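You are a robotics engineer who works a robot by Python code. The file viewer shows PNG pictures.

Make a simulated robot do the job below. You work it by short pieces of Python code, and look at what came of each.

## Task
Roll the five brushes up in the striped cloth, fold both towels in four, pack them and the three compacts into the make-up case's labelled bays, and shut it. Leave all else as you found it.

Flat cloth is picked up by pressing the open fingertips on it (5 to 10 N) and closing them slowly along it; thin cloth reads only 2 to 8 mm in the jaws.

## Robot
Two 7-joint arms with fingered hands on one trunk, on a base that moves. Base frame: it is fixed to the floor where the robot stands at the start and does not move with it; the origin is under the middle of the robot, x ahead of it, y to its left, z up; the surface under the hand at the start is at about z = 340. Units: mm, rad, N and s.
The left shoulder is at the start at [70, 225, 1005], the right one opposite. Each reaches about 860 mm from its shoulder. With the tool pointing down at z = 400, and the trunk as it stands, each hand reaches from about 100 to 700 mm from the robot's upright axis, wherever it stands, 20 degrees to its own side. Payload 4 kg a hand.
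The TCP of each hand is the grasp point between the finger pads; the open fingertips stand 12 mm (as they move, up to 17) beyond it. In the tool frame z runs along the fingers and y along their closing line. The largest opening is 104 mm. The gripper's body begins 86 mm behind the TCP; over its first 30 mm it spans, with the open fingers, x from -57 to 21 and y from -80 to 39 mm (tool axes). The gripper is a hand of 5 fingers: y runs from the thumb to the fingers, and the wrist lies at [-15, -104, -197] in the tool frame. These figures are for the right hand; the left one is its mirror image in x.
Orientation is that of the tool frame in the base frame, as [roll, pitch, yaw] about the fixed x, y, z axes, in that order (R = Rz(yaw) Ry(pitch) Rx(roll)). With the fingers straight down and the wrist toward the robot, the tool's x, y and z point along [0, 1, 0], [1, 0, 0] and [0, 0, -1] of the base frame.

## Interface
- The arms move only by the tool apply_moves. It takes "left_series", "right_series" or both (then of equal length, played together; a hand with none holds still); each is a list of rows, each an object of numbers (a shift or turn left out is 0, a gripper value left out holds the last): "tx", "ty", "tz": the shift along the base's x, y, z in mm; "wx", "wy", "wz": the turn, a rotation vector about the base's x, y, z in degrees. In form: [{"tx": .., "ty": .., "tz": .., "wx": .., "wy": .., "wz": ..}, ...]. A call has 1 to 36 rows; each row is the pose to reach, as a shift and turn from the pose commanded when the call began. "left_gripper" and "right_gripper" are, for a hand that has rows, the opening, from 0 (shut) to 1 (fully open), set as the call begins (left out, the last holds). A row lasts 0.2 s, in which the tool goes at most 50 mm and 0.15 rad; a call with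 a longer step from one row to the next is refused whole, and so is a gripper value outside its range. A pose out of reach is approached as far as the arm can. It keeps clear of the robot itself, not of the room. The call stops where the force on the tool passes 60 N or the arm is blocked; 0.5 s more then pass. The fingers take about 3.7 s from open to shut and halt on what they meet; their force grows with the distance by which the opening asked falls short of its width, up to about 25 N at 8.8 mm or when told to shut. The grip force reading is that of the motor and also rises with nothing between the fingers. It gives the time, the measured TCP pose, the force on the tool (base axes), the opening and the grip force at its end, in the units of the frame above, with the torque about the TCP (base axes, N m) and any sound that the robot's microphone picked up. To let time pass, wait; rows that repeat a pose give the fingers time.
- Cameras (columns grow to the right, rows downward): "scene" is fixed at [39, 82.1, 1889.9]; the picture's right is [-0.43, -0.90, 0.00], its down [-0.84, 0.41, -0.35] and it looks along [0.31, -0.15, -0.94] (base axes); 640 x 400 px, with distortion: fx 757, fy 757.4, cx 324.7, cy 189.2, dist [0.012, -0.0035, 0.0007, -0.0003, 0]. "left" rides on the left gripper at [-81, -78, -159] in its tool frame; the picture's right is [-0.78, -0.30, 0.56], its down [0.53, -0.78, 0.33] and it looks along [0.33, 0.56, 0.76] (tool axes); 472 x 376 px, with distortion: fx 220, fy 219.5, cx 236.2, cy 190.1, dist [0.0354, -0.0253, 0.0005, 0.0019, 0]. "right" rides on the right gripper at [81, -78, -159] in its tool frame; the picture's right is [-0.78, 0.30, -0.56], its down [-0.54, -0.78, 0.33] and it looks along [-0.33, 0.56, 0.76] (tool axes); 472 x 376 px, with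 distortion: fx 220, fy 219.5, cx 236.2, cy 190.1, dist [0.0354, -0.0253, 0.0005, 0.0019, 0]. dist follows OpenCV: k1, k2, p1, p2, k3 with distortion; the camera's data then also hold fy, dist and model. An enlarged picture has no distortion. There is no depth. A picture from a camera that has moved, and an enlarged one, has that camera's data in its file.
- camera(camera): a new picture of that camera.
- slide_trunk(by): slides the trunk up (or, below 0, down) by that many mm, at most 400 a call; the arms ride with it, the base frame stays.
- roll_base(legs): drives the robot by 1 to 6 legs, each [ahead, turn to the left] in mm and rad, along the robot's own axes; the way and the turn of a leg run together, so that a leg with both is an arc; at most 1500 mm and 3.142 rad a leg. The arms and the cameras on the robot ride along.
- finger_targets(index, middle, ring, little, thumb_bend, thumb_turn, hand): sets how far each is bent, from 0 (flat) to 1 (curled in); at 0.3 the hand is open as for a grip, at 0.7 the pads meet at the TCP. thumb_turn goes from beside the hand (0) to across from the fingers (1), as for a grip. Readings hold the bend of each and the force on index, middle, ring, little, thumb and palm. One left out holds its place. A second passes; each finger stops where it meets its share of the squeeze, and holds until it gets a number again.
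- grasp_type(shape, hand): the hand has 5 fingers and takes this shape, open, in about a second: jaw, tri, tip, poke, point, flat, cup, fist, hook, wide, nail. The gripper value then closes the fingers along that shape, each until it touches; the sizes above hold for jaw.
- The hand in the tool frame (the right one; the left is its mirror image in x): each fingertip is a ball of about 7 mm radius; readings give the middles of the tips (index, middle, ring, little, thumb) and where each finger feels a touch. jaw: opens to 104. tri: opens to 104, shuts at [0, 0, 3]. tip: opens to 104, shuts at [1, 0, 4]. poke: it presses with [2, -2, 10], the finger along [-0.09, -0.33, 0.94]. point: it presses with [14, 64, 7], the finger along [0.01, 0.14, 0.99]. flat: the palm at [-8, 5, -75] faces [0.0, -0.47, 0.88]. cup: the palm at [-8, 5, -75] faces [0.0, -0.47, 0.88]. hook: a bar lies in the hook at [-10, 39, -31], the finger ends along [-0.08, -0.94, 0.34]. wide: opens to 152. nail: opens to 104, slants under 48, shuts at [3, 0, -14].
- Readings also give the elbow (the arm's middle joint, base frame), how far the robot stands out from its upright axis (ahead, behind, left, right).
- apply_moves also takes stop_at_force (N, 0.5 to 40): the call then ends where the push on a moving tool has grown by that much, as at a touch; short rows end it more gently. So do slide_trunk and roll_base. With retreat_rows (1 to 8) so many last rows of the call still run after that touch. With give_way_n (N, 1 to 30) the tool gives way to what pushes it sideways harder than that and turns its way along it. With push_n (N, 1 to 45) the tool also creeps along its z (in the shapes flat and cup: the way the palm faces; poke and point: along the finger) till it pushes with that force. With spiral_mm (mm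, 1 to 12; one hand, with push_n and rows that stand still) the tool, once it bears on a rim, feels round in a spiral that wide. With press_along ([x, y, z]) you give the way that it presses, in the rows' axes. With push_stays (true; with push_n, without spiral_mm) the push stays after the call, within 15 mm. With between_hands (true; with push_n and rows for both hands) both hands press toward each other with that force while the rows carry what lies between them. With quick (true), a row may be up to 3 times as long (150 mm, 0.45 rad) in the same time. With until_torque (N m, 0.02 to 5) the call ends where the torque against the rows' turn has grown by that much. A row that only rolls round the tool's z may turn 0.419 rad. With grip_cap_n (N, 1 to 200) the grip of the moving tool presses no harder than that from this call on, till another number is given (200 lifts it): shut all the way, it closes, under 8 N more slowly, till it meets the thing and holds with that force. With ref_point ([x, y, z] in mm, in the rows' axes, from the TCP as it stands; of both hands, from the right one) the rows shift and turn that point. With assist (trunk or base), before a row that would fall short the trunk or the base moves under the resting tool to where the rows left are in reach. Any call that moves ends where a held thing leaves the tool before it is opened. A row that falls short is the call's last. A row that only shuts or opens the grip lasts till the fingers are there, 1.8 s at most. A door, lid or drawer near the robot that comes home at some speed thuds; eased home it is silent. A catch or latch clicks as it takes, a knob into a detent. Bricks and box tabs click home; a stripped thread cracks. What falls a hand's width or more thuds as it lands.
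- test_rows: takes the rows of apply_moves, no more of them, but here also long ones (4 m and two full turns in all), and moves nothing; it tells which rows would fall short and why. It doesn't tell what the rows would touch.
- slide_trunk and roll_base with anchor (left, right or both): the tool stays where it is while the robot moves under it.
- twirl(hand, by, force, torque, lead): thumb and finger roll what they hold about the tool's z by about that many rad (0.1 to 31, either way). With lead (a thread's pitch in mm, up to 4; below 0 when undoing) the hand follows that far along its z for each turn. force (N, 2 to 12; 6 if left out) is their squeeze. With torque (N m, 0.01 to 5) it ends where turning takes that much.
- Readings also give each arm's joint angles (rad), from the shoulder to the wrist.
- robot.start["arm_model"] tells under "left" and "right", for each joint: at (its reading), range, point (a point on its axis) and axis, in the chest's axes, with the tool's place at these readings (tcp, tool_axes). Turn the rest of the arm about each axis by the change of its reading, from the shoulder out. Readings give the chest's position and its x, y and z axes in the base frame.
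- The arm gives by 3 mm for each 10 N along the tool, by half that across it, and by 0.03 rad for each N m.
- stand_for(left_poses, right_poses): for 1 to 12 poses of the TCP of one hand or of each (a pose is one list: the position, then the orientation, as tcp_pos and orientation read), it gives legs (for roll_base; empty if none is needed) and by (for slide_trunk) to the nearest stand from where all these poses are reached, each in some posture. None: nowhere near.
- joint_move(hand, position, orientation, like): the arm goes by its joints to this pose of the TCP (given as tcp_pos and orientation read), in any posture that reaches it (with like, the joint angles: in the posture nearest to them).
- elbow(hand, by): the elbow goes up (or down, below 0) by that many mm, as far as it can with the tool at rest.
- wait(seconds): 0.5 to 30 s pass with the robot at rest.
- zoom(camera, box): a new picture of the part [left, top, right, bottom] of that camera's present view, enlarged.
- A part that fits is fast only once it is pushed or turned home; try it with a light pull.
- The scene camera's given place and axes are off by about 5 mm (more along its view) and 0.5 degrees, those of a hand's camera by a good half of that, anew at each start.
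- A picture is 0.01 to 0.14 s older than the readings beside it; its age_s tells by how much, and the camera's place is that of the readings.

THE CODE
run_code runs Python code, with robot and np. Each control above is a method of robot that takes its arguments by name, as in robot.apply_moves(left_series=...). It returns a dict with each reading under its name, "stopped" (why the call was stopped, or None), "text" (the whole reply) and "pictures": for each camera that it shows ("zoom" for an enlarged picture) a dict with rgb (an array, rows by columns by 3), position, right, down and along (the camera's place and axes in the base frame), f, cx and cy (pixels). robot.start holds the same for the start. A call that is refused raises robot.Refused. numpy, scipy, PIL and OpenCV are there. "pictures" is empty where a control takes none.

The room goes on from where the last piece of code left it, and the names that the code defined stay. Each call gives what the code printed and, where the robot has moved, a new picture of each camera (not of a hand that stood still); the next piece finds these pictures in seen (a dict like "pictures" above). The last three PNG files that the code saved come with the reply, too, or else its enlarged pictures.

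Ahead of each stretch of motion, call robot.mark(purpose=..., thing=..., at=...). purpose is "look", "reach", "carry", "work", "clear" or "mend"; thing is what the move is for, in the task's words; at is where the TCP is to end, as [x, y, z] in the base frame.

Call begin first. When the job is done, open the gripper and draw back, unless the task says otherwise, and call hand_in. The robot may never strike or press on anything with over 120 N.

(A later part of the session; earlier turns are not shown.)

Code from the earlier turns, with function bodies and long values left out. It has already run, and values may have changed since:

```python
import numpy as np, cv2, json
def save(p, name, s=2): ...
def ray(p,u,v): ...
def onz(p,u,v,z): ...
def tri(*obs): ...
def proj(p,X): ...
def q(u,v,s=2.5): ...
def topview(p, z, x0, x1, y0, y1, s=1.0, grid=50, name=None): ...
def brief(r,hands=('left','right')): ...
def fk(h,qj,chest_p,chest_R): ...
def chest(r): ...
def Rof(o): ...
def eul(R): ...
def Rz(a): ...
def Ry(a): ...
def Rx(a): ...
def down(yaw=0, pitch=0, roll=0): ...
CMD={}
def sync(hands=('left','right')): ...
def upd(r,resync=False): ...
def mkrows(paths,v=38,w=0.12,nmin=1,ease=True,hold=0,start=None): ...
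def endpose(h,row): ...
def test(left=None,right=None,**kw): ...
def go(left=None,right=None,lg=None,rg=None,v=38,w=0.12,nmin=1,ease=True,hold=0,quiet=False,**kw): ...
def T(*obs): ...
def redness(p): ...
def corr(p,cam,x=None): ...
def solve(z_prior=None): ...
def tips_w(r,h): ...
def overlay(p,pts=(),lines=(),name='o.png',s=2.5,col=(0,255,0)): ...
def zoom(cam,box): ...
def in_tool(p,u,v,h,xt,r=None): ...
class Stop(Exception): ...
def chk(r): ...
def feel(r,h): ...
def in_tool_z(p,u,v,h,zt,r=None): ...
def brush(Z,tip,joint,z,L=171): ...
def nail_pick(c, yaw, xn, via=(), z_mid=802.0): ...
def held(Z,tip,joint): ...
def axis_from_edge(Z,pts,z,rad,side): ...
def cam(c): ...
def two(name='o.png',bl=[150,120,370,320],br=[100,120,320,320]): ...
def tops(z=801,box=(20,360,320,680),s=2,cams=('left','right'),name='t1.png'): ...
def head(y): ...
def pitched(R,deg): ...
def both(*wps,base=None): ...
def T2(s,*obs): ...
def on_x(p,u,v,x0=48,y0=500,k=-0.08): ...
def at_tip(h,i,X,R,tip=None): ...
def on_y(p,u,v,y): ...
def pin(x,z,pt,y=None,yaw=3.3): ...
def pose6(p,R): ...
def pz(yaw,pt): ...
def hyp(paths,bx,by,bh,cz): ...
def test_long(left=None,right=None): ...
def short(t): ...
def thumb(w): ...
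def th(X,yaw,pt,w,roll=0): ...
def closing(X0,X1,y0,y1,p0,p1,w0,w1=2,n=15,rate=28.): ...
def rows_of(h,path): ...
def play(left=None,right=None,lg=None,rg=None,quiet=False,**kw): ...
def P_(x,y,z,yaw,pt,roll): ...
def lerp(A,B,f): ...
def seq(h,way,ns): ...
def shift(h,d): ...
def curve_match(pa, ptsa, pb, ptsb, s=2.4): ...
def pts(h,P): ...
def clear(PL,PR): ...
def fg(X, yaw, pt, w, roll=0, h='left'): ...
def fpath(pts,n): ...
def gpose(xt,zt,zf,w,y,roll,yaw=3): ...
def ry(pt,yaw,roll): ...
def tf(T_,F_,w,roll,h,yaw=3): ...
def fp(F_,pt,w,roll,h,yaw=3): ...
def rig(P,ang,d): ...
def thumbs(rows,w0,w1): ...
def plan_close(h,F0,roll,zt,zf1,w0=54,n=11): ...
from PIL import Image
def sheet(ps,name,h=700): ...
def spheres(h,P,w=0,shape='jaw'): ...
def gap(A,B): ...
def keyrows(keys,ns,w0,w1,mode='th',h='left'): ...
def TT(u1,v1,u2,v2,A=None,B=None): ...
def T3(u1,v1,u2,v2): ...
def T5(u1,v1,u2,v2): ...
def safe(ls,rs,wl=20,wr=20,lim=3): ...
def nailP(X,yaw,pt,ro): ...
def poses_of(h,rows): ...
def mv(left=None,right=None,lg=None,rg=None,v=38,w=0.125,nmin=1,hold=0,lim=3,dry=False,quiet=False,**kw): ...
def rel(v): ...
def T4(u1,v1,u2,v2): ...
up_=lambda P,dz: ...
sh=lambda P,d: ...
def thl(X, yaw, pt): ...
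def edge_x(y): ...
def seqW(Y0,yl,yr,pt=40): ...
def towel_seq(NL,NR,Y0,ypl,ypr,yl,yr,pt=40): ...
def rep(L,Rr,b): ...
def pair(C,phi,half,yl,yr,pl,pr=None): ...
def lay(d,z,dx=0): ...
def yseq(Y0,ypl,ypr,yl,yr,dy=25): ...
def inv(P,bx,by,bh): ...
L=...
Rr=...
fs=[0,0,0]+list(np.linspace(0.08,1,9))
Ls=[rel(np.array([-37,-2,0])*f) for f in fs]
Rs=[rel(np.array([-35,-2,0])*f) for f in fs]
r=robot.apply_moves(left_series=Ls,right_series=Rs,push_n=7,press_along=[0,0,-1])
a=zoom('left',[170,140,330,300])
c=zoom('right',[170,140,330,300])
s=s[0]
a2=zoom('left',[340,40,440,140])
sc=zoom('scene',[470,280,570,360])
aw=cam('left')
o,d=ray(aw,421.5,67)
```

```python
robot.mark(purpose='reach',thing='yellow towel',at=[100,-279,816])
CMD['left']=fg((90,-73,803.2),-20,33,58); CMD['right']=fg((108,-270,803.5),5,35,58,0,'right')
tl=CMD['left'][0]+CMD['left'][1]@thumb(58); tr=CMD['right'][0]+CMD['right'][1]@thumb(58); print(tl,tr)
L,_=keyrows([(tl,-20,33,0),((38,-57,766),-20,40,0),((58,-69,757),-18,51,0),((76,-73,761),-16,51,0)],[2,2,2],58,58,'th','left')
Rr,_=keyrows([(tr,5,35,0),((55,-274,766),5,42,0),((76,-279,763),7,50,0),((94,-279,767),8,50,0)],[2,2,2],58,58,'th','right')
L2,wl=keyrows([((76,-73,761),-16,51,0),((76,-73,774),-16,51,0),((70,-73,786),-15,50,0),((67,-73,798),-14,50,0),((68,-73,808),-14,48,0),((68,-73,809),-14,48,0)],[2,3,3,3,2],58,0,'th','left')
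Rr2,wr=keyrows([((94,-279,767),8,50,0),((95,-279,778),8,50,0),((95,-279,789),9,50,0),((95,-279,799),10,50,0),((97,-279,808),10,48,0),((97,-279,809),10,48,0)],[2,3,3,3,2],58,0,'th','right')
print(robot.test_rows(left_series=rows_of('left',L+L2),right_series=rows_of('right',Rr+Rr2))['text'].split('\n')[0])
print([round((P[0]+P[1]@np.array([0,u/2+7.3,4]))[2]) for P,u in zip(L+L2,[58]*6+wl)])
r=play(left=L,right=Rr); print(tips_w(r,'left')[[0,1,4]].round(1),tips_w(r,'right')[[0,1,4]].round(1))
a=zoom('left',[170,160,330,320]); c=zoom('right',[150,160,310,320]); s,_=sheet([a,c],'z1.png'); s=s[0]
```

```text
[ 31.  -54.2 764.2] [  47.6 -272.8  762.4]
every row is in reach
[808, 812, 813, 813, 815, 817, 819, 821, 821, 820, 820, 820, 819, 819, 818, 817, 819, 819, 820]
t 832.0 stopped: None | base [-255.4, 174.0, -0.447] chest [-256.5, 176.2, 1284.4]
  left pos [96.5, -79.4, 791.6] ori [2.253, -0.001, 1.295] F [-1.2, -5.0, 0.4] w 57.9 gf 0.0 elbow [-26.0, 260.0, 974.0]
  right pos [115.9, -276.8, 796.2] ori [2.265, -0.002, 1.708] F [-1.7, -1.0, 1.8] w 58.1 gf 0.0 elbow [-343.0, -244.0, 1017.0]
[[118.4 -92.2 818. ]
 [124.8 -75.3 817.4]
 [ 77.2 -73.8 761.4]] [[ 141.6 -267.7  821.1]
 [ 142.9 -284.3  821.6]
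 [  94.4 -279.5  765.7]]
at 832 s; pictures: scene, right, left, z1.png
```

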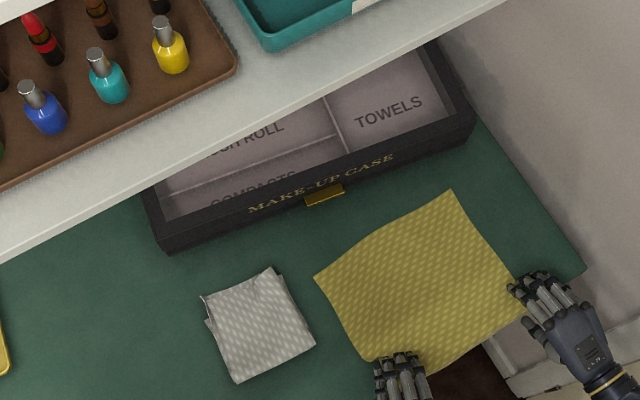

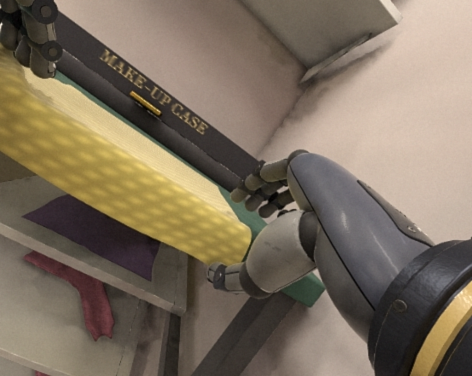

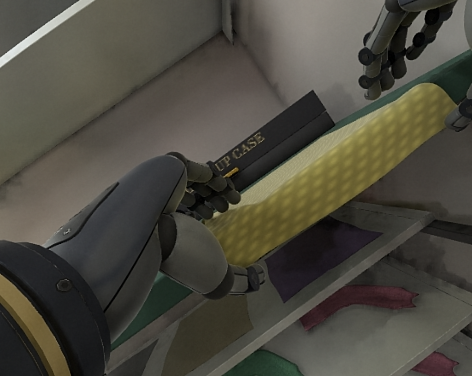

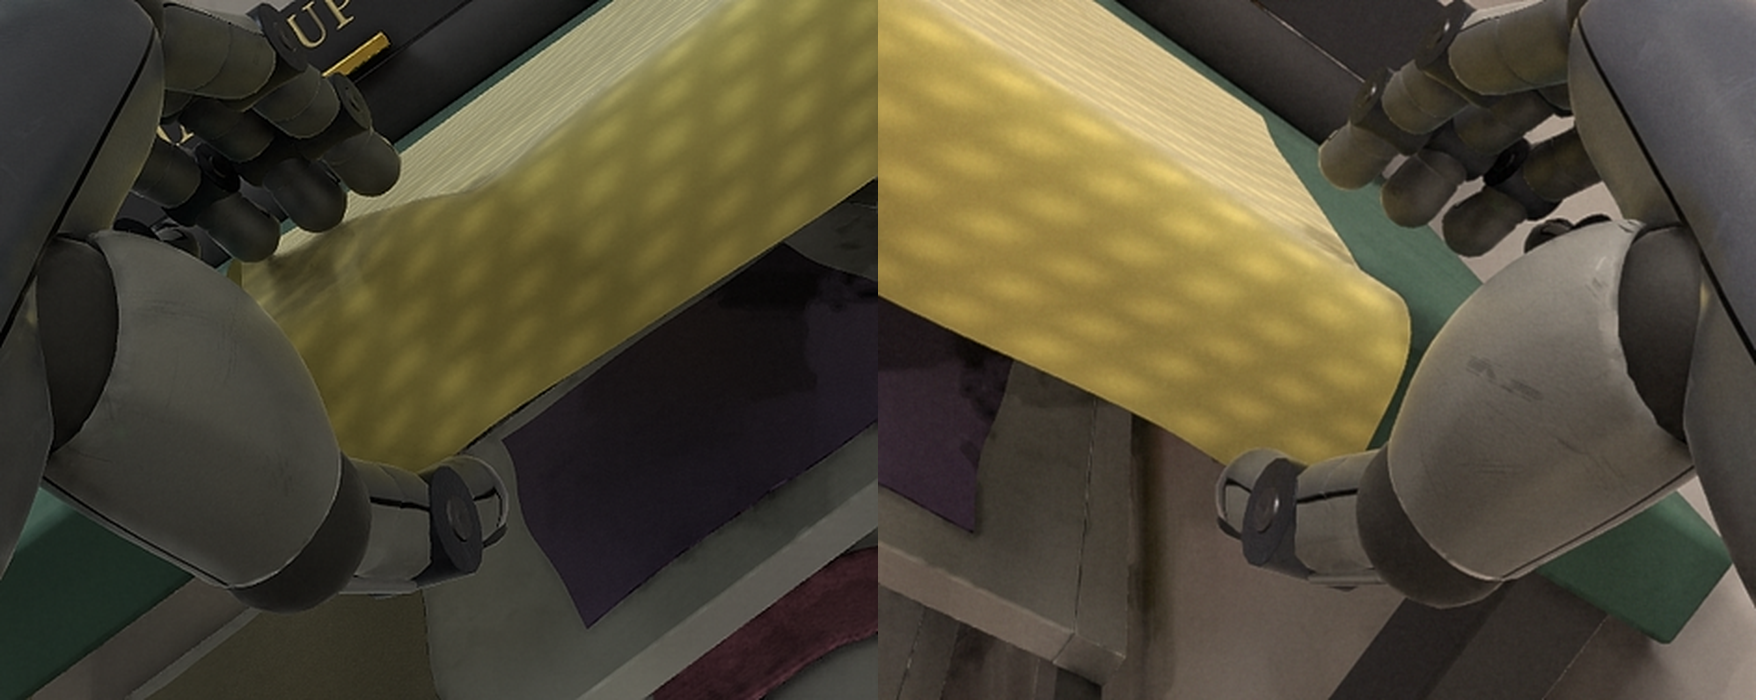

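```python
a2=zoom('left',[392,60,472,140]); c2=zoom('right',[0,40,110,170]); sheet([a2,c2],'z1.png')
Image.fromarray(topview(cam('scene'),801,30,430,-400,200,2.0)).save('t1.png')
for nm,p,uv in (('R',c,(1230-878,465)),('Rm',c,(1000-878,355)),('Rs',c,(1370-878,445)),('Rb',c,(1407-878,310)),('L',a,(470,440)),('Lm',a,(800,228))):
    o,d=ray(p,*q(*uv,s)); print(nm,[(o+d*(x-o[0])/d[0]).round(0).tolist() for x in (65,75,85,95,105)])
```

```text
R [[65.0, -263.0, 779.0], [75.0, -266.0, 775.0], [85.0, -269.0, 771.0], [95.0, -272.0, 766.0], [105.0, -276.0, 762.0]]
Rm [[65.0, -227.0, 776.0], [75.0, -227.0, 772.0], [85.0, -228.0, 767.0], [95.0, -228.0, 762.0], [105.0, -229.0, 758.0]]
Rs [[65.0, -278.0, 793.0], [75.0, -283.0, 790.0], [85.0, -287.0, 786.0], [95.0, -291.0, 783.0], [105.0, -296.0, 780.0]]
Rb [[65.0, -271.0, 813.0], [75.0, -274.0, 811.0], [85.0, -278.0, 809.0], [95.0, -282.0, 807.0], [105.0, -286.0, 805.0]]
L [[65.0, -85.0, 773.0], [75.0, -83.0, 769.0], [85.0, -81.0, 765.0], [95.0, -80.0, 762.0], [105.0, -78.0, 758.0]]
Lm [[65.0, -150.0, 771.0], [75.0, -152.0, 767.0], [85.0, -155.0, 763.0], [95.0, -157.0, 759.0], [105.0, -159.0, 755.0]]
at 832 s; pictures: z1.png, t1.png
```

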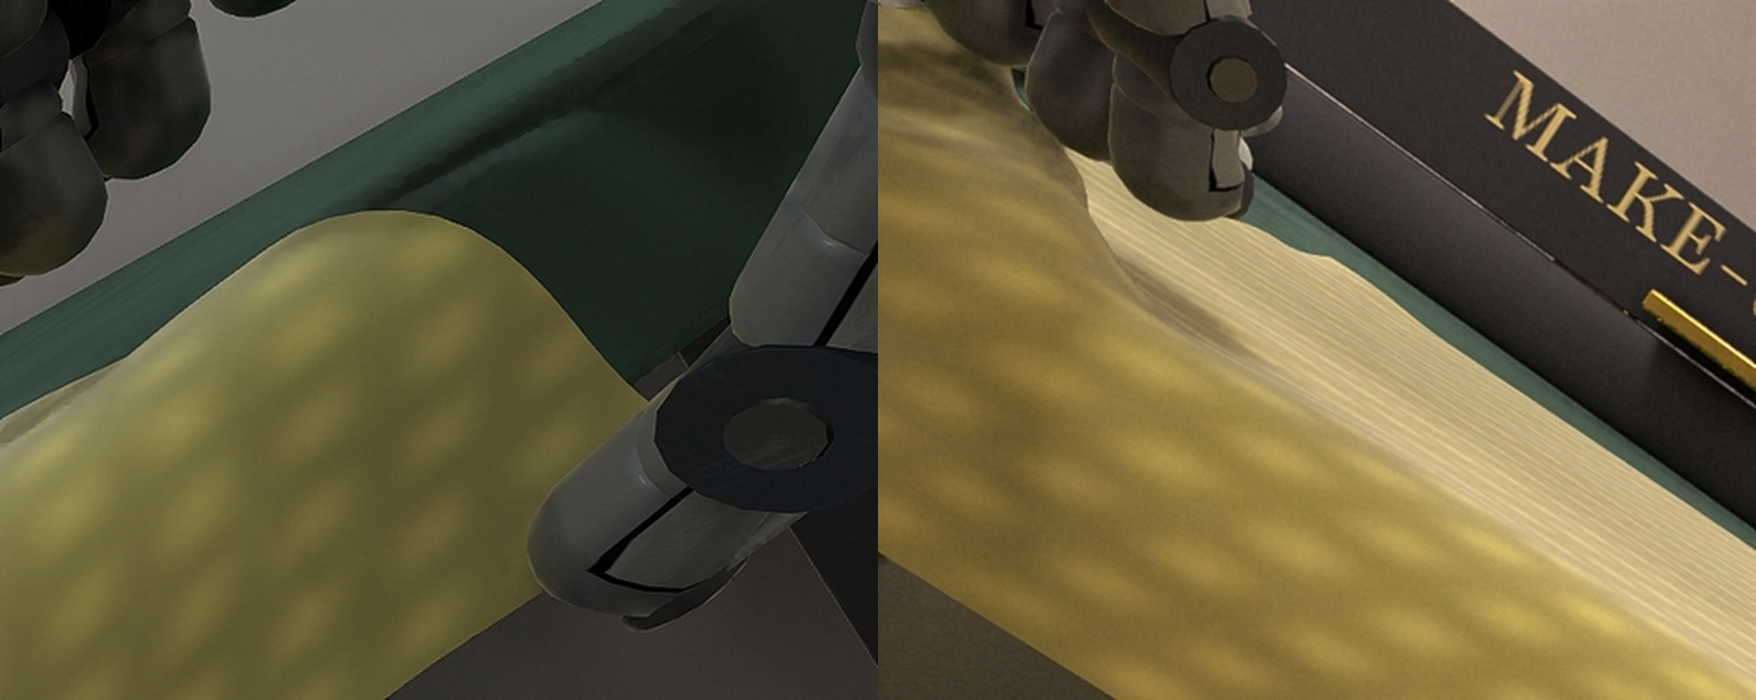

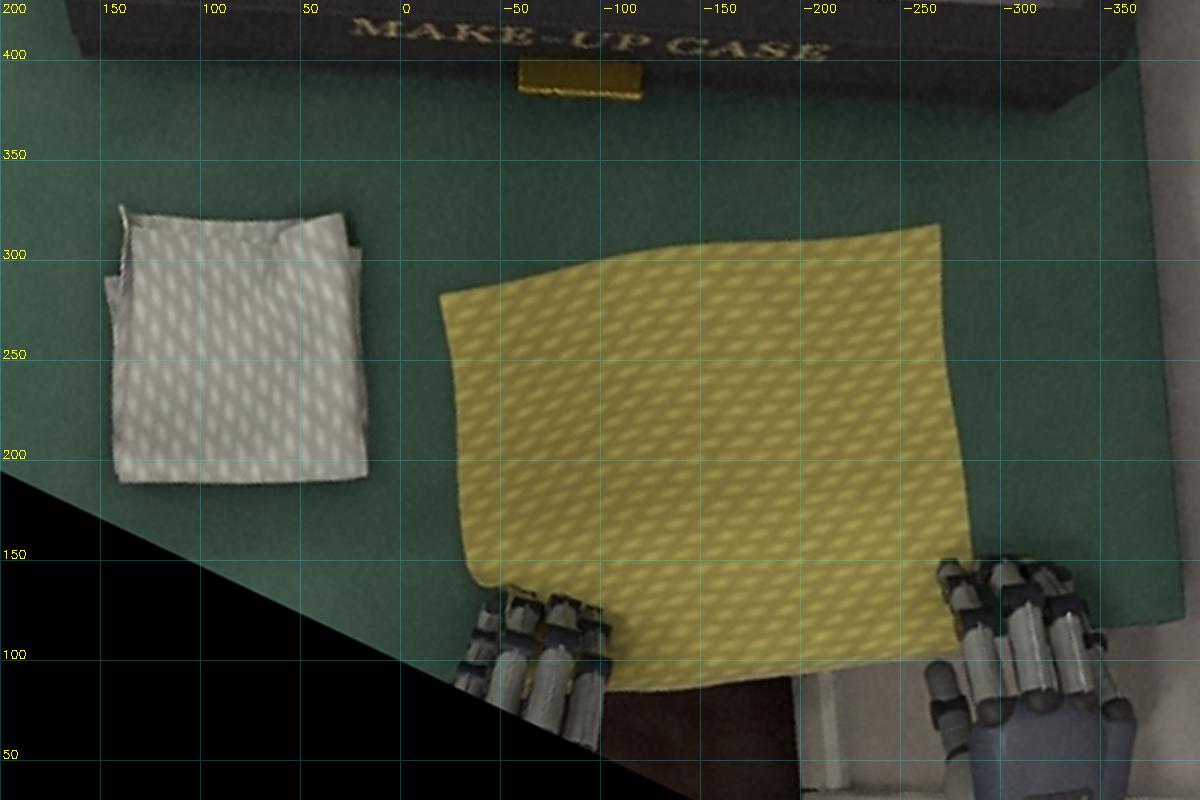

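```python
robot.mark(purpose='mend',thing='yellow towel',at=[118,-270,790])
L=[th((60,-68,760),-16,49,54),fg((92,-68,824),-16,43,48),fg((96,-70,816),-16,39,48),fg((97,-70,808),-16,39,48)]
Rr=[th((78,-278,765),8,48,54),fg((122,-270,822),6,43,48,0,'right'),fg((127,-268,815),5,39,48,0,'right'),fg((128,-268,808),5,39,48,0,'right')]
r=mv(left=L,right=Rr,lg=48/104,rg=48/104,v=12,w=0.1,quiet=True); print(tips_w(r,'left')[[0,1,4]].round(1),tips_w(r,'right')[[0,1,4]].round(1))
fs=[0,0,0]+list(np.linspace(0.1,1,7))
Ls=[rel(np.array([29,2,0])*f) for f in fs]; Rs=[rel(np.array([17,1,0])*f) for f in fs]
r=robot.apply_moves(left_series=Ls,right_series=Rs,push_n=7,press_along=[0,0,-1]); upd(r); brief(r)
print(tips_w(r,'left').round(1)); print(tips_w(r,'right').round(1))
a=zoom('left',[170,140,330,300]); c=zoom('right',[150,140,310,300]); s,_=sheet([a,c],'z1.png'); s=s[0]
Image.fromarray(topview(cam('scene'),801,30,430,-400,200,2.0)).save('t1.png')
```

```text
rows 7 gap 62 zmin {'left': 754, 'right': 760} reach True
[[ 94.4 -78.9 807.3]
 [ 99.4 -62.4 808.2]
 [ 48.4 -58.8 769.1]] [[ 127.8 -259.7  807.2]
 [ 128.5 -277.4  806.7]
 [  78.9 -270.1  769.1]]
t 836.8 stopped: None | base [-255.4, 174.0, -0.447] chest [-257.8, 176.8, 1284.3]
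  left pos [97.2, -64.4, 790.8] ori [2.454, 0.001, 1.292] F [-5.9, -4.4, 4.9] w 47.3 gf 0.0 elbow [-16.0, 292.0, 968.0]
  right pos [117.7, -267.2, 790.2] ori [2.452, 0.003, 1.659] F [-4.3, 0.0, 5.0] w 48.4 gf 0.0 elbow [-352.0, -258.0, 1029.0]
[[121.  -77.9 807. ]
 [127.  -61.7 807.5]
 [129.4 -44.9 810.7]
 [127.  -28.4 821.4]
 [ 75.4 -57.7 768.3]]
[[ 143.7 -258.8  806.9]
 [ 145.4 -275.4  808. ]
 [ 145.5 -291.6  810.1]
 [ 140.1 -307.8  820.7]
 [  95.  -269.3  768.5]]
at 837 s; pictures: scene, right, left, z1.png, t1.png
```

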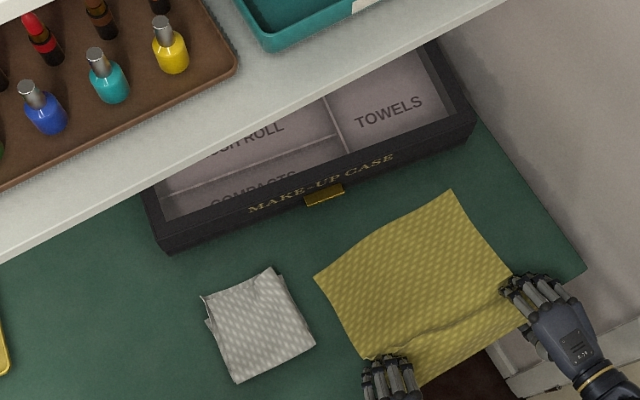

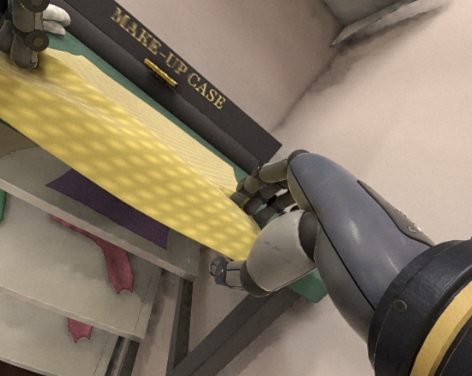

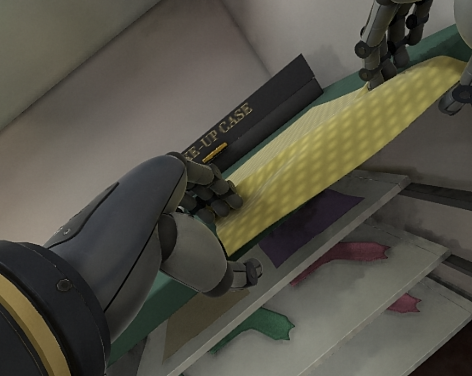

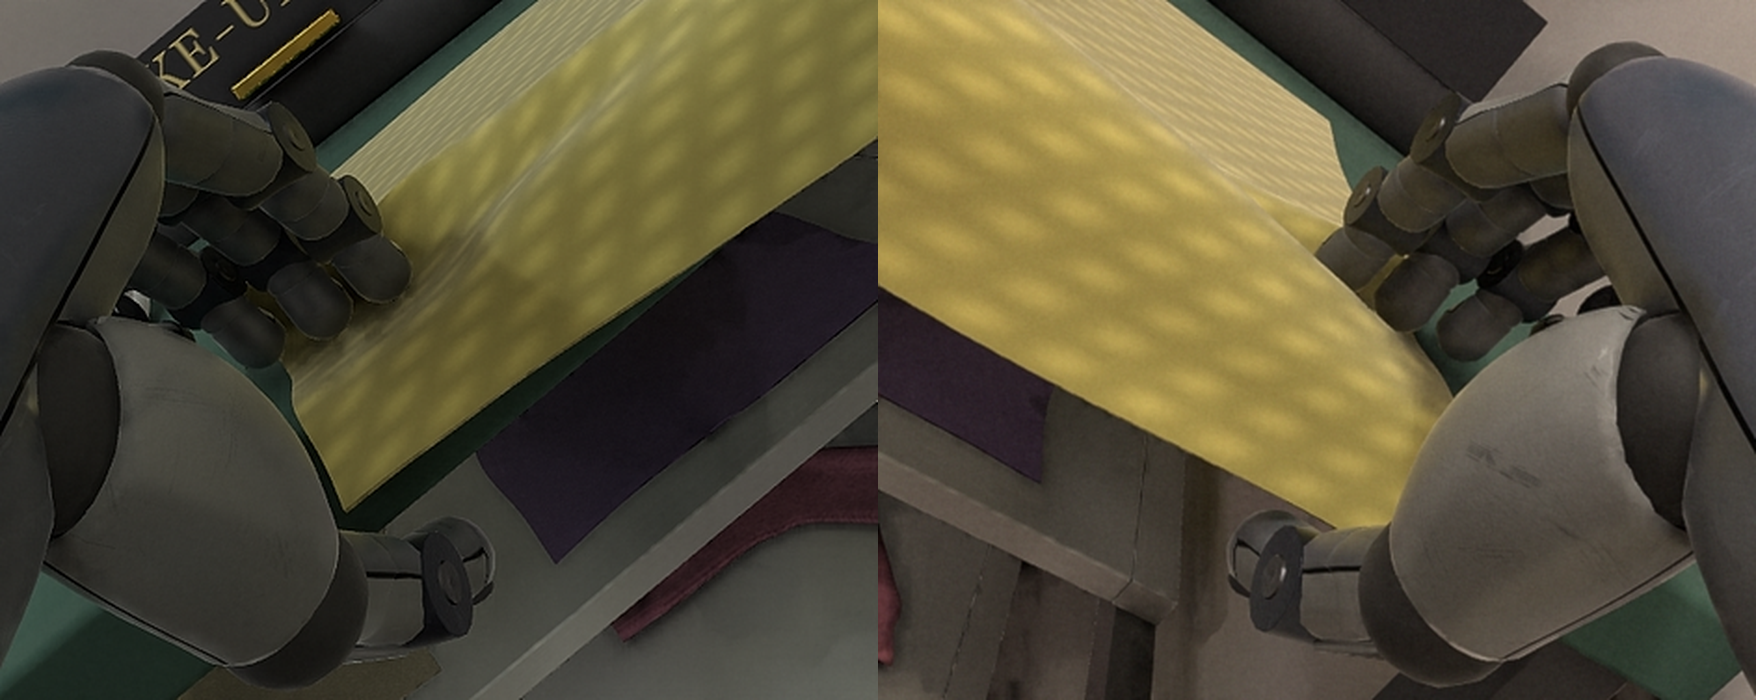

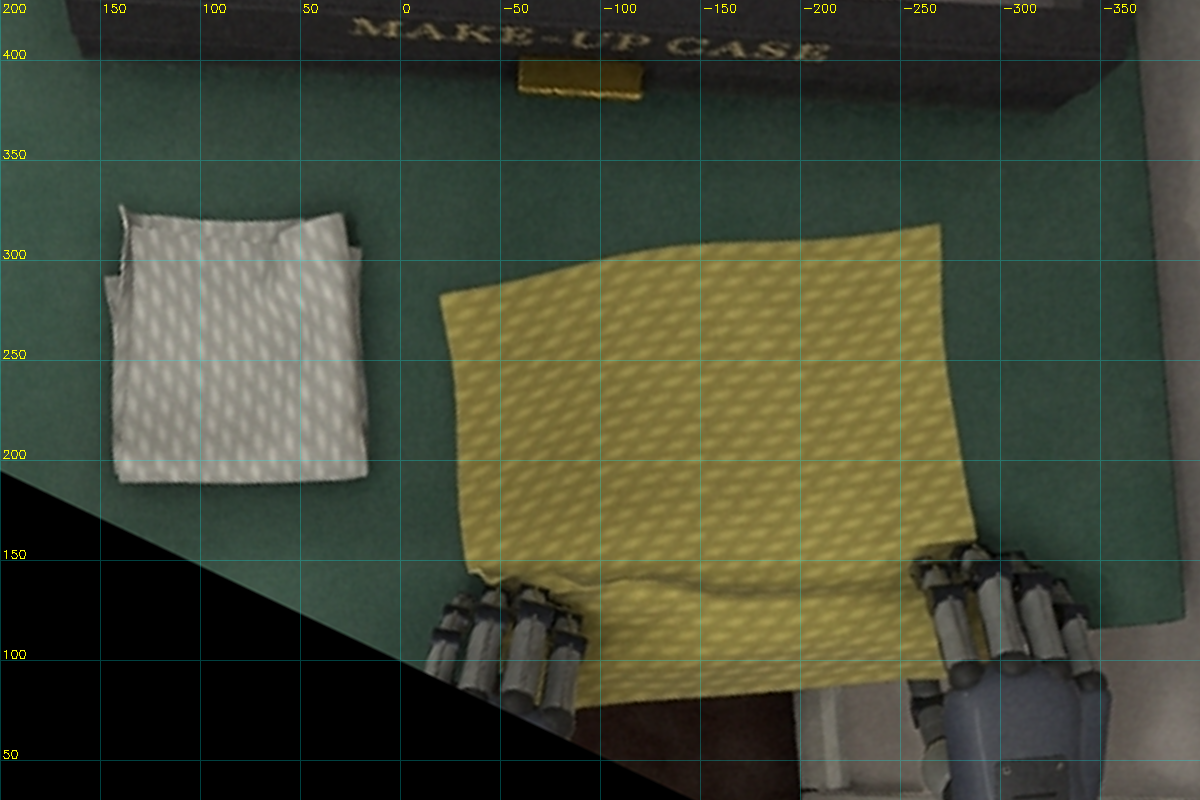

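```python
o,d=ray(a,*q(345,510,s)); print('NL',[(o+d*(x-o[0])/d[0]).round(0).tolist() for x in (68,74,80)])
robot.mark(purpose='reach',thing='yellow towel',at=[116,-273,824])
CMD['left']=fg((126,-68,804.6),-16,39,48); CMD['right']=fg((145,-267,804.8),5,39,48,0,'right')
tl=CMD['left'][0]+CMD['left'][1]@thumb(48); tr=CMD['right'][0]+CMD['right'][1]@thumb(48); print(tl,tr)
L,_=keyrows([(tl,-16,39,0),((80,-63,765),-16,47,0),((81,-66,772),-16,51,0),((80.5,-68,788),-15,51,0),((80,-69,800),-14,50,0)],[1,2,3,2],48,48,'th','left')
Rr,_=keyrows([(tr,5,39,0),((98,-271,765),6,47,0),((99,-273,772),7,51,0),((98.5,-275,788),8,51,0),((98,-276,800),10,50,0)],[1,2,3,2],48,48,'th','right')
r=play(left=L,right=Rr); print(tips_w(r,'left')[[0,1,4]].round(1),tips_w(r,'right')[[0,1,4]].round(1))
a=zoom('left',[170,180,330,320]); c=zoom('right',[150,180,310,320]); s,_=sheet([a,c],'z1.png'); s=s[0]
a2=zoom('left',[372,50,472,170]); sheet([a2,zoom('scene',[470,260,590,360])],'z2.png')
```

```text
NL [[68.0, -53.0, 792.0], [74.0, -51.0, 789.0], [80.0, -49.0, 786.0]]
[ 77.6 -56.7 765.7] [  95.3 -268.8  765.9]
t 839.0 stopped: None | base [-255.5, 174.1, -0.447] chest [-256.3, 176.3, 1284.5]
  left pos [98.2, -74.1, 825.9] ori [2.271, -0.005, 1.323] F [-1.6, -6.5, -1.1] w 48.0 gf 0.1 elbow [-21.0, 275.0, 971.0]
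  right pos [115.8, -273.5, 825.7] ori [2.271, 0.001, 1.746] F [-2.0, 0.4, -0.1] w 48.6 gf 0.0 elbow [-355.0, -261.0, 1032.0]
[[119.1 -86.1 846.6]
 [123.5 -69.7 846.9]
 [ 80.6 -69.  799.6]] [[ 137.6 -263.5  846.9]
 [ 140.  -280.3  847. ]
 [  97.5 -276.8  800.3]]
at 839 s; pictures: scene, right, left, z1.png
```

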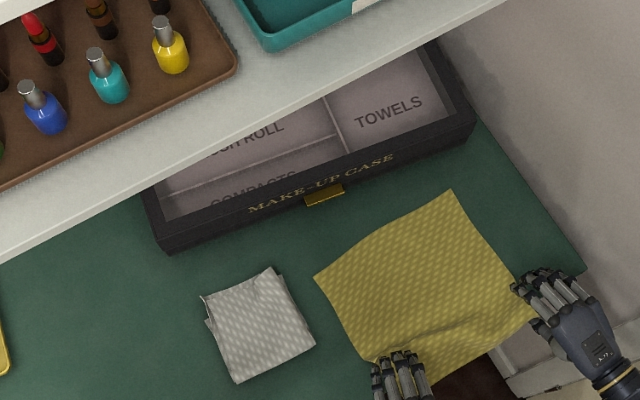

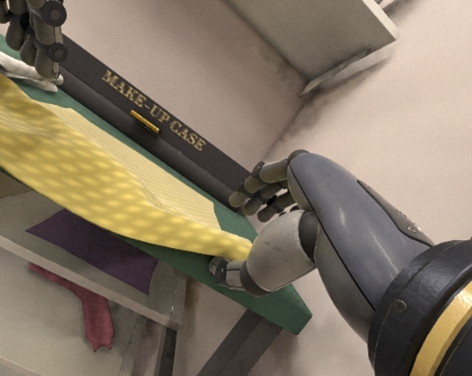

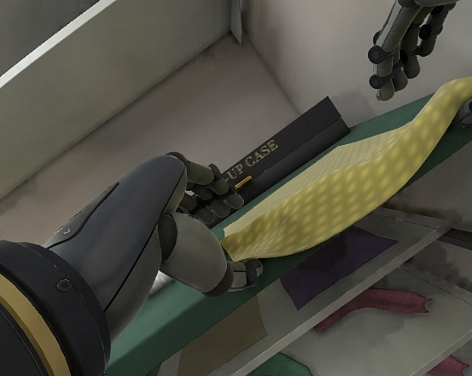

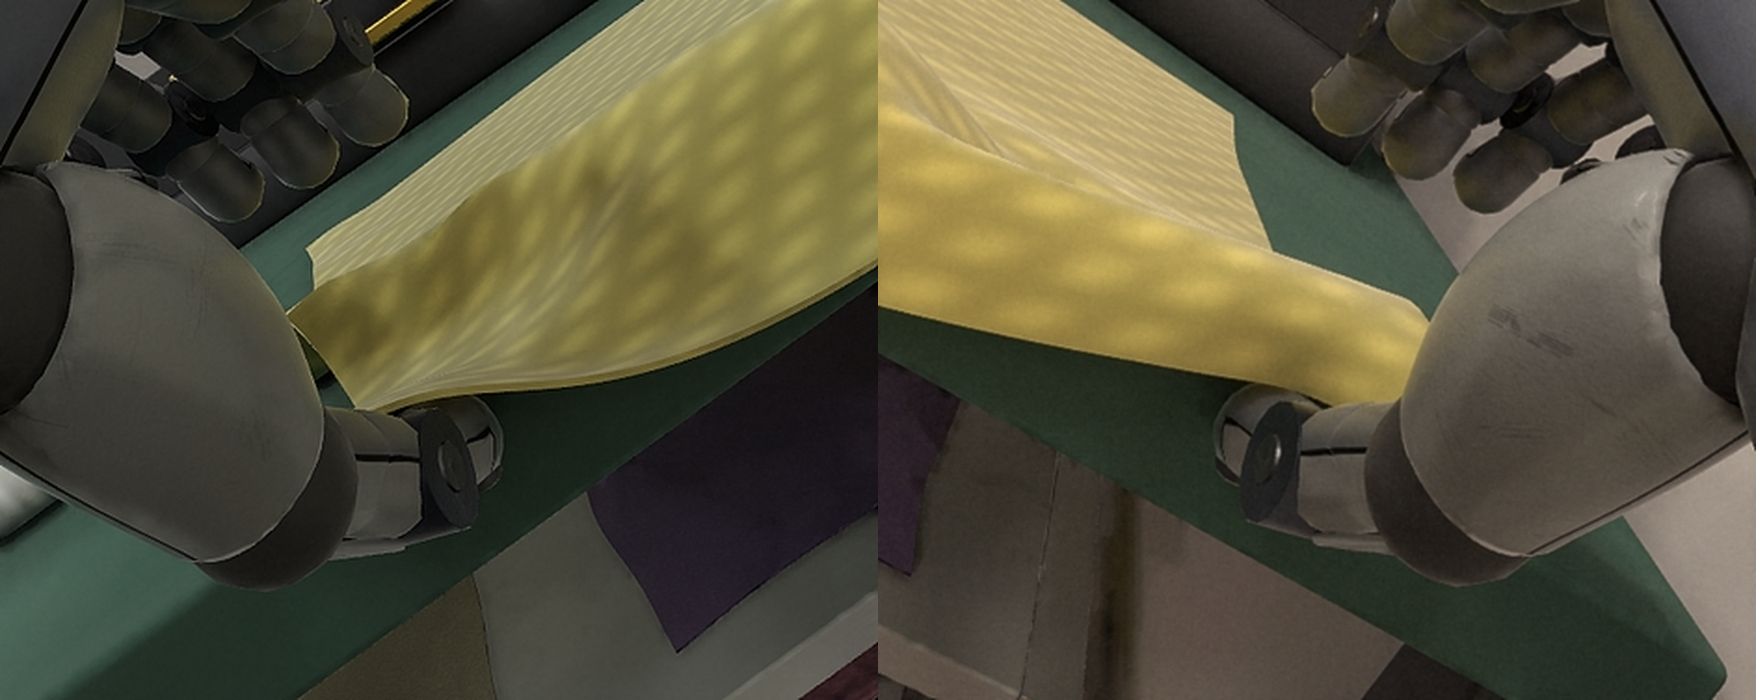

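View /workdir/runs/start0/z2.png

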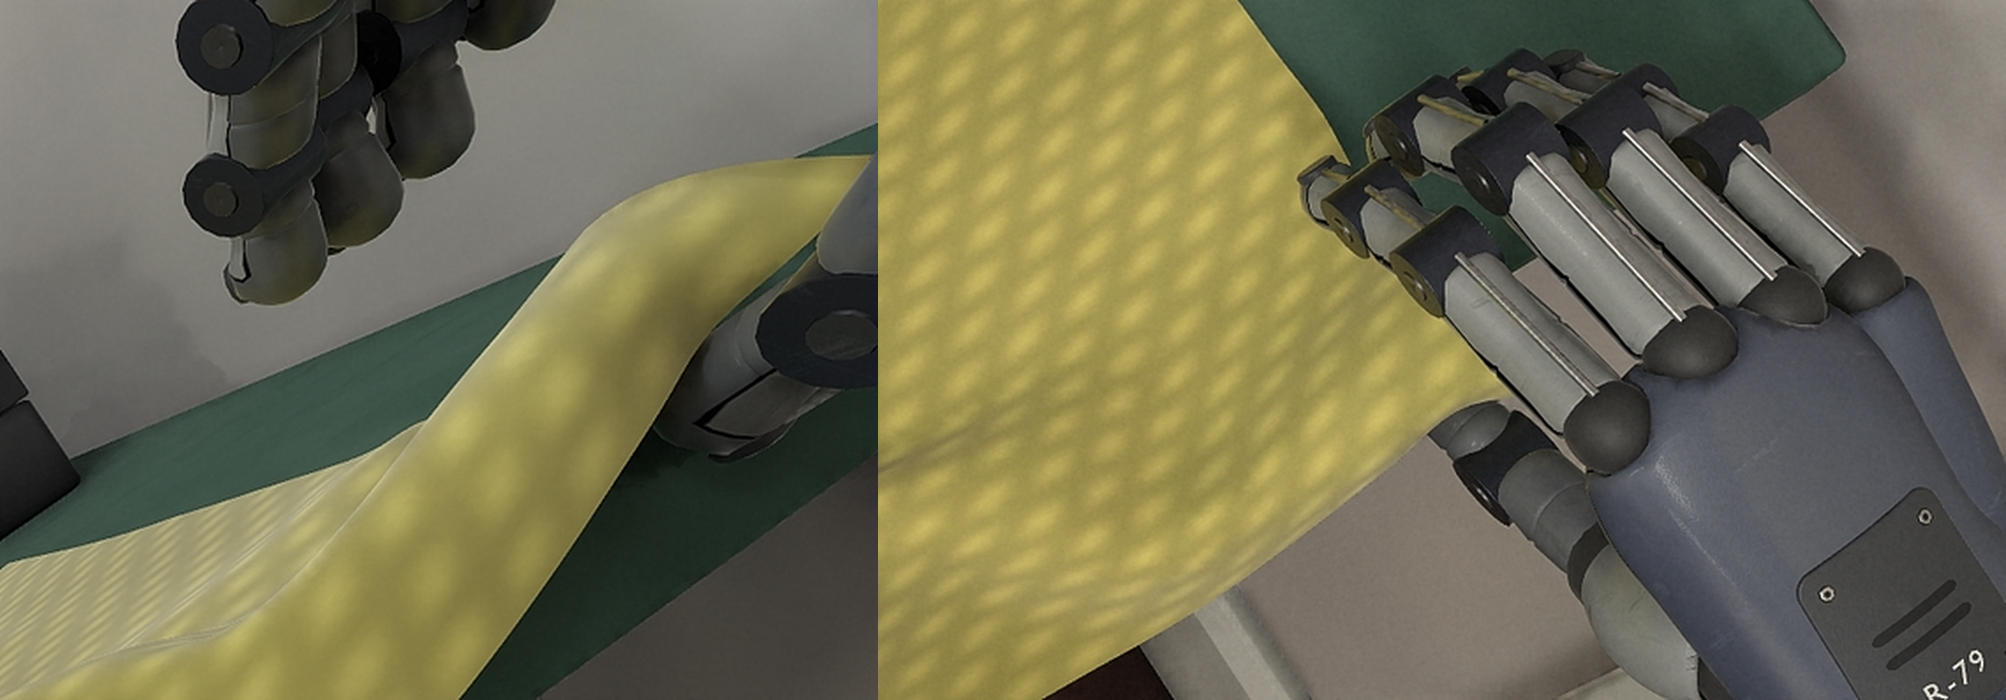

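```python
L,_=keyrows([((80,-69,800),-14,50,0),((80,-67,802),-14,52,0),((82,-66,808),-14,52,0)],[4,4],48,9,'th','left')
Rr,_=keyrows([((98,-276,800),10,50,0),((98,-276,800),10,57,0),((100,-276,805),10,60,0)],[4,4],48,9,'th','right')
print(robot.test_rows(left_series=rows_of('left',L),right_series=rows_of('right',Rr))['text'].split('\n')[0])
r=play(left=L,right=Rr,lg=9/104,rg=9/104); print(tips_w(r,'left')[[0,1,4]].round(1),tips_w(r,'right')[[0,1,4]].round(1))
a=zoom('left',[185,185,305,295]); c=zoom('right',[170,185,290,295]); s,_=sheet([a,c],'z1.png'); s=s[0]
a2=zoom('left',[372,50,472,170]); sheet([a2,zoom('scene',[470,260,590,360])],'z2.png')
```

```text
every row is in reach
t 841.2 stopped: None | base [-255.5, 174.1, -0.447] chest [-256.3, 176.3, 1284.5]
  left pos [87.4, -67.6, 818.4] ori [2.241, 0.001, 1.329] F [-1.3, -7.1, -1.1] w 8.8 gf 0.0 elbow [-30.0, 275.0, 969.0]
  right pos [104.2, -275.2, 816.3] ori [2.091, 0.0, 1.747] F [-2.5, -1.2, 0.7] w 5.3 gf 1.9 elbow [-342.0, -235.0, 1011.0]
[[ 96.2 -76.  825.1]
 [100.7 -59.3 825. ]
 [ 81.5 -65.6 806.1]] [[ 109.5 -269.9  821.1]
 [ 111.4 -285.1  820.7]
 [ 102.5 -275.4  808.5]]
at 842 s; pictures: scene, right, left, z1.png
```

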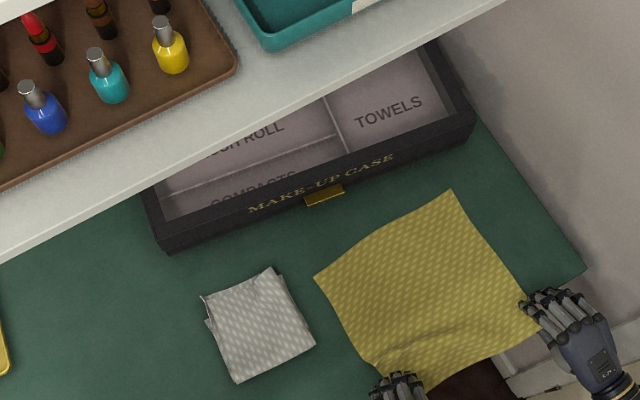

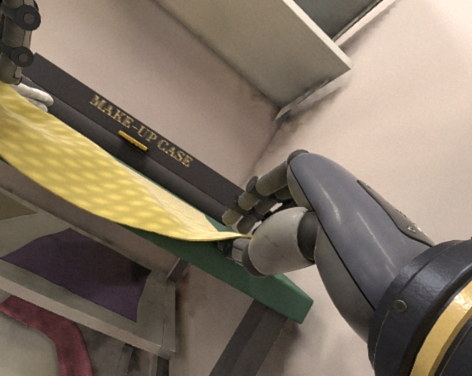

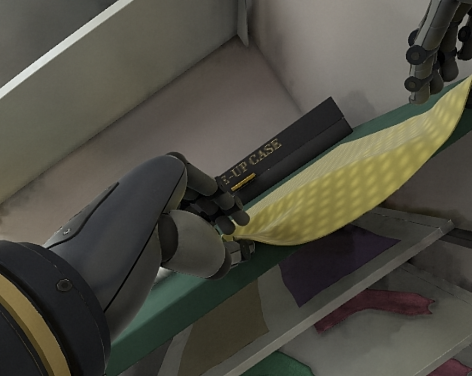

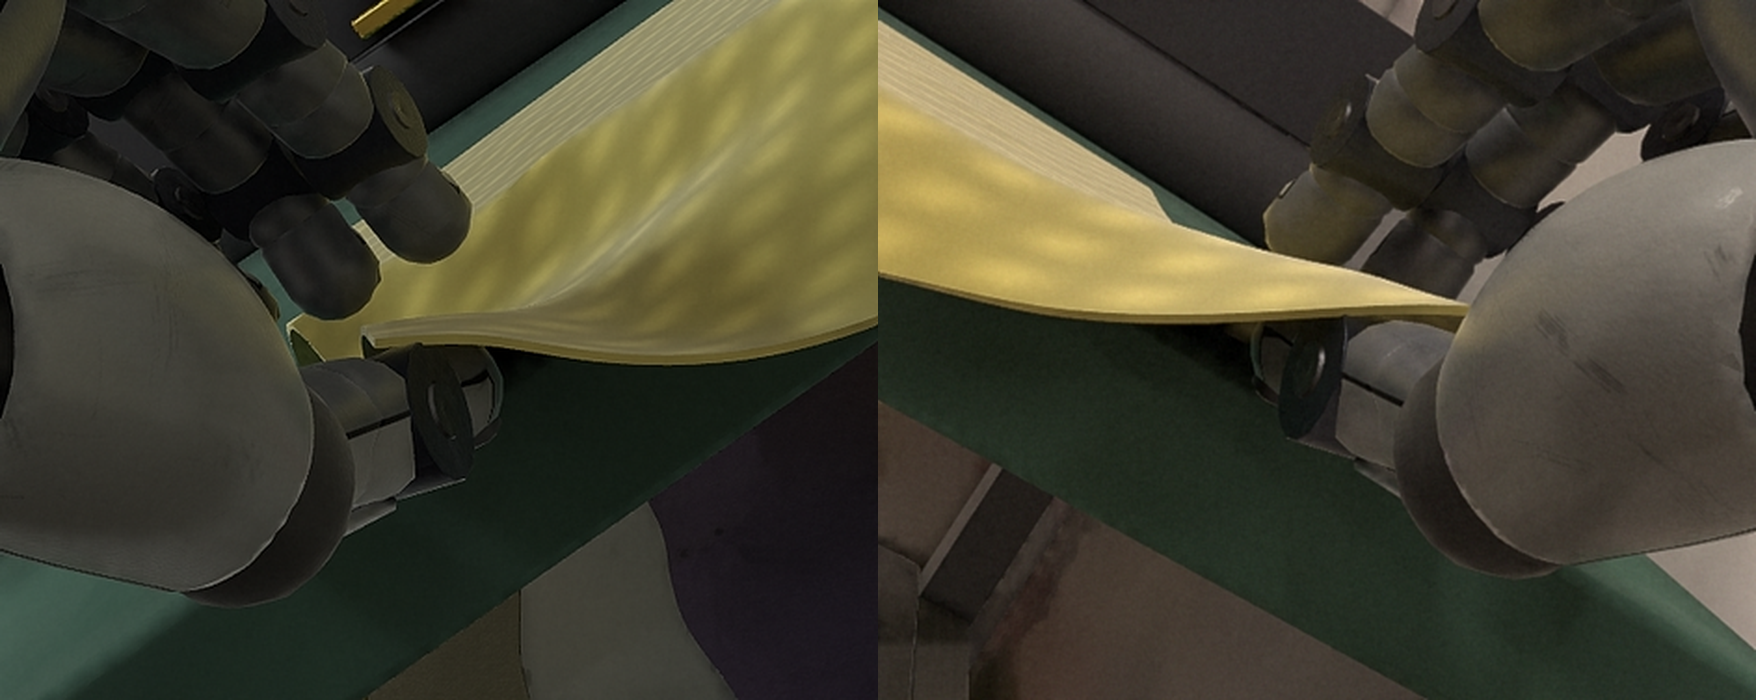

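```python
L,_=keyrows([((82,-66,808),-14,52,0),((86,-71,809.5),-14,52,0),((86,-71,809.5),-14,52,0)],[2,3],9,0,'th','left')
Rr,_=keyrows([((100,-276,805),10,60,0),((100,-274,808),10,56,0),((100,-274,809),10,54,0)],[2,3],9,0,'th','right')
r=play(left=L,right=Rr,lg=0,rg=0,grip_cap_n=18); print(tips_w(r,'left')[[0,1,4]].round(1),tips_w(r,'right')[[0,1,4]].round(1),r['left_bend'],r['right_bend'])
a=zoom('left',[185,185,305,295]); c=zoom('right',[170,185,290,295]); s,_=sheet([a,c],'z1.png'); s=s[0]
```

```text
t 843.1 stopped: None | base [-255.5, 174.1, -0.447] chest [-256.3, 176.3, 1284.5]
  left pos [88.2, -72.2, 817.3] ori [2.239, 0.001, 1.329] F [-0.3, -6.1, -1.2] w 0.0 gf 17.8 elbow [-32.0, 271.0, 970.0]
  right pos [102.6, -273.3, 816.9] ori [2.201, -0.002, 1.746] F [-1.8, -0.6, 0.8] w 0.0 gf 17.3 elbow [-357.0, -248.0, 1023.0]
[[ 91.9 -79.2 817.5]
 [ 95.1 -63.1 816.4]
 [ 87.2 -70.3 806.7]] [[ 108.  -264.9  818.2]
 [ 110.3 -284.3  816. ]
 [ 104.6 -273.1  811.8]] [0.68, 0.71, 0.71, 0.72, 0.7, 1.0] [0.69, 0.71, 0.72, 0.72, 0.7, 1.0]
at 843 s; pictures: scene, right, left, z1.png
```

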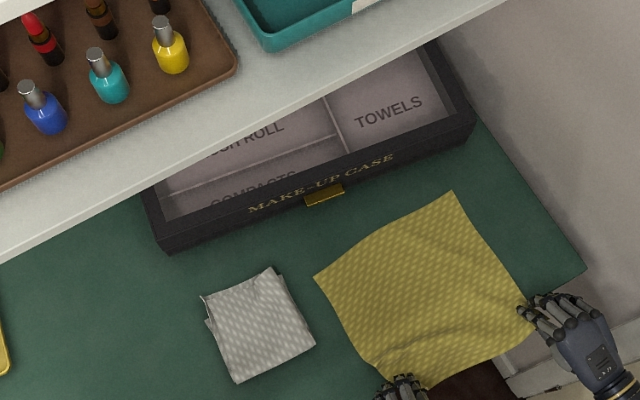

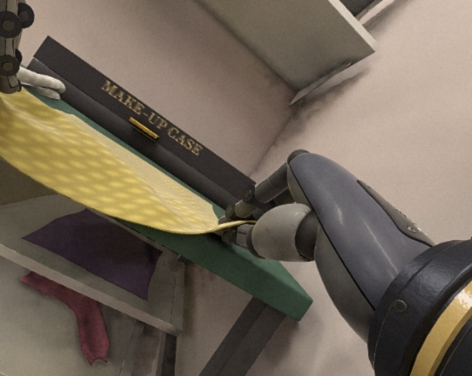

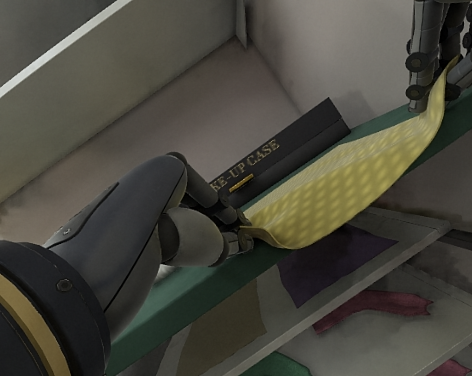

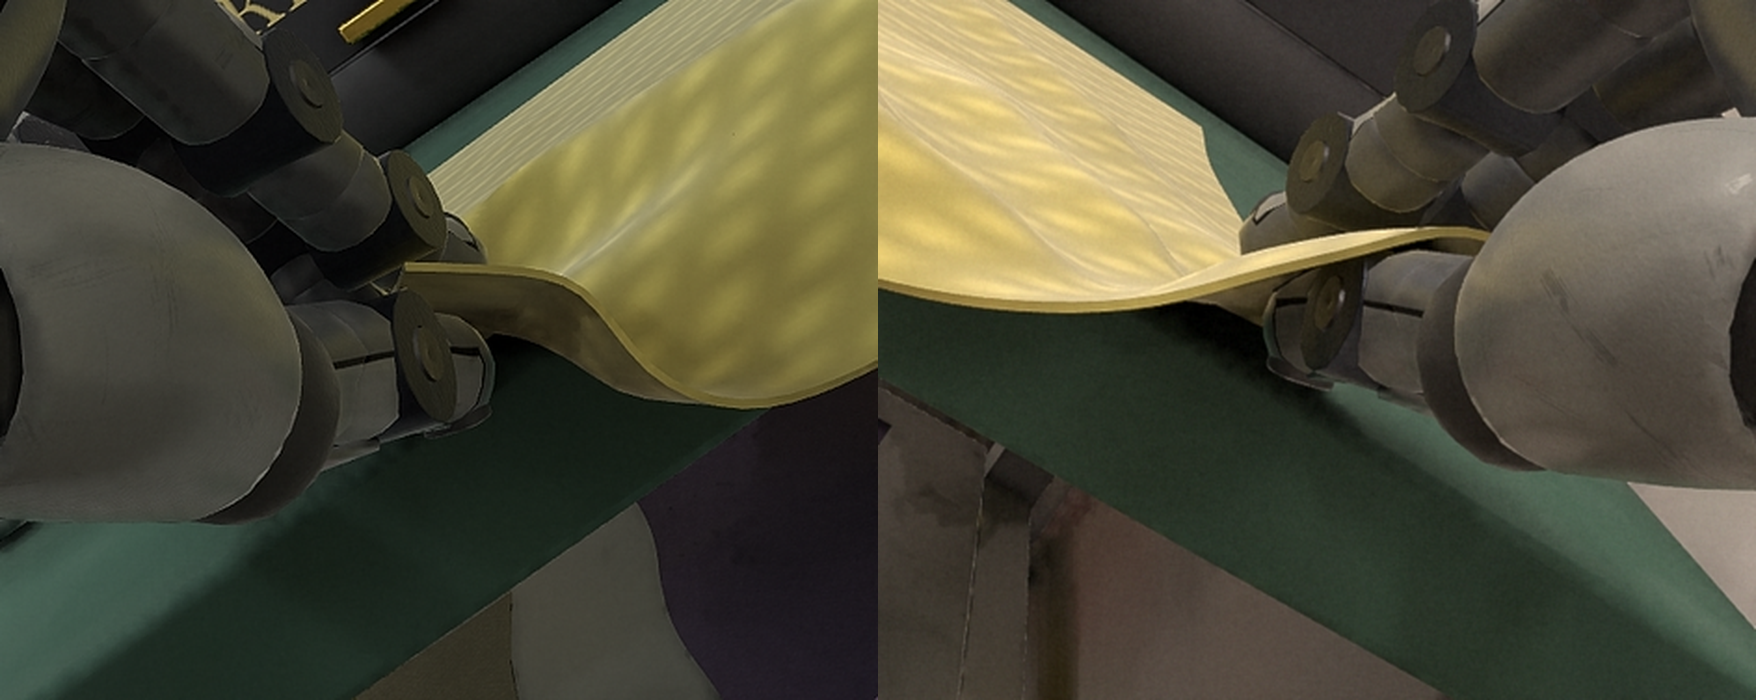

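```python
robot.mark(purpose='work',thing='yellow towel',at=[98,-60,1052])
W=[pair((118,-170,850),4,101,-14,10,48,50),pair((152,-160,925),2,101,-16,8,44),pair((185,-140,1000),-7,101,-24,0,41),pair((203,-100,1046),-44,102,-52,-24,40),pair((200,-52,1050),-85.3,102,-80,-48,40)]
Lw=[w_[0] for w_ in W]; Rw=[w_[1] for w_ in W]
mv(left=Lw,right=Rw,v=26,w=0.09,dry=True)
W2=[pair((200,-56,1038),-85.3,102,-80,-48,40),pair((206,-126,968),-85.3,102,-80,-48,40),pair((211,-189,906),-85.3,102,-80,-48,40),pair((206,-130,872),-85.3,102,-80,-48,40),pair((203,-88,816),-85.3,104,-80,-48,34)]
print(test_long(left=Lw+[w_[0] for w_ in W2],right=Rw+[w_[1] for w_ in W2]))
```

```text
rows 21 gap 63 zmin {'left': 815, 'right': 812} reach True
every row is in reach
at 843 s; pictures: scene
```

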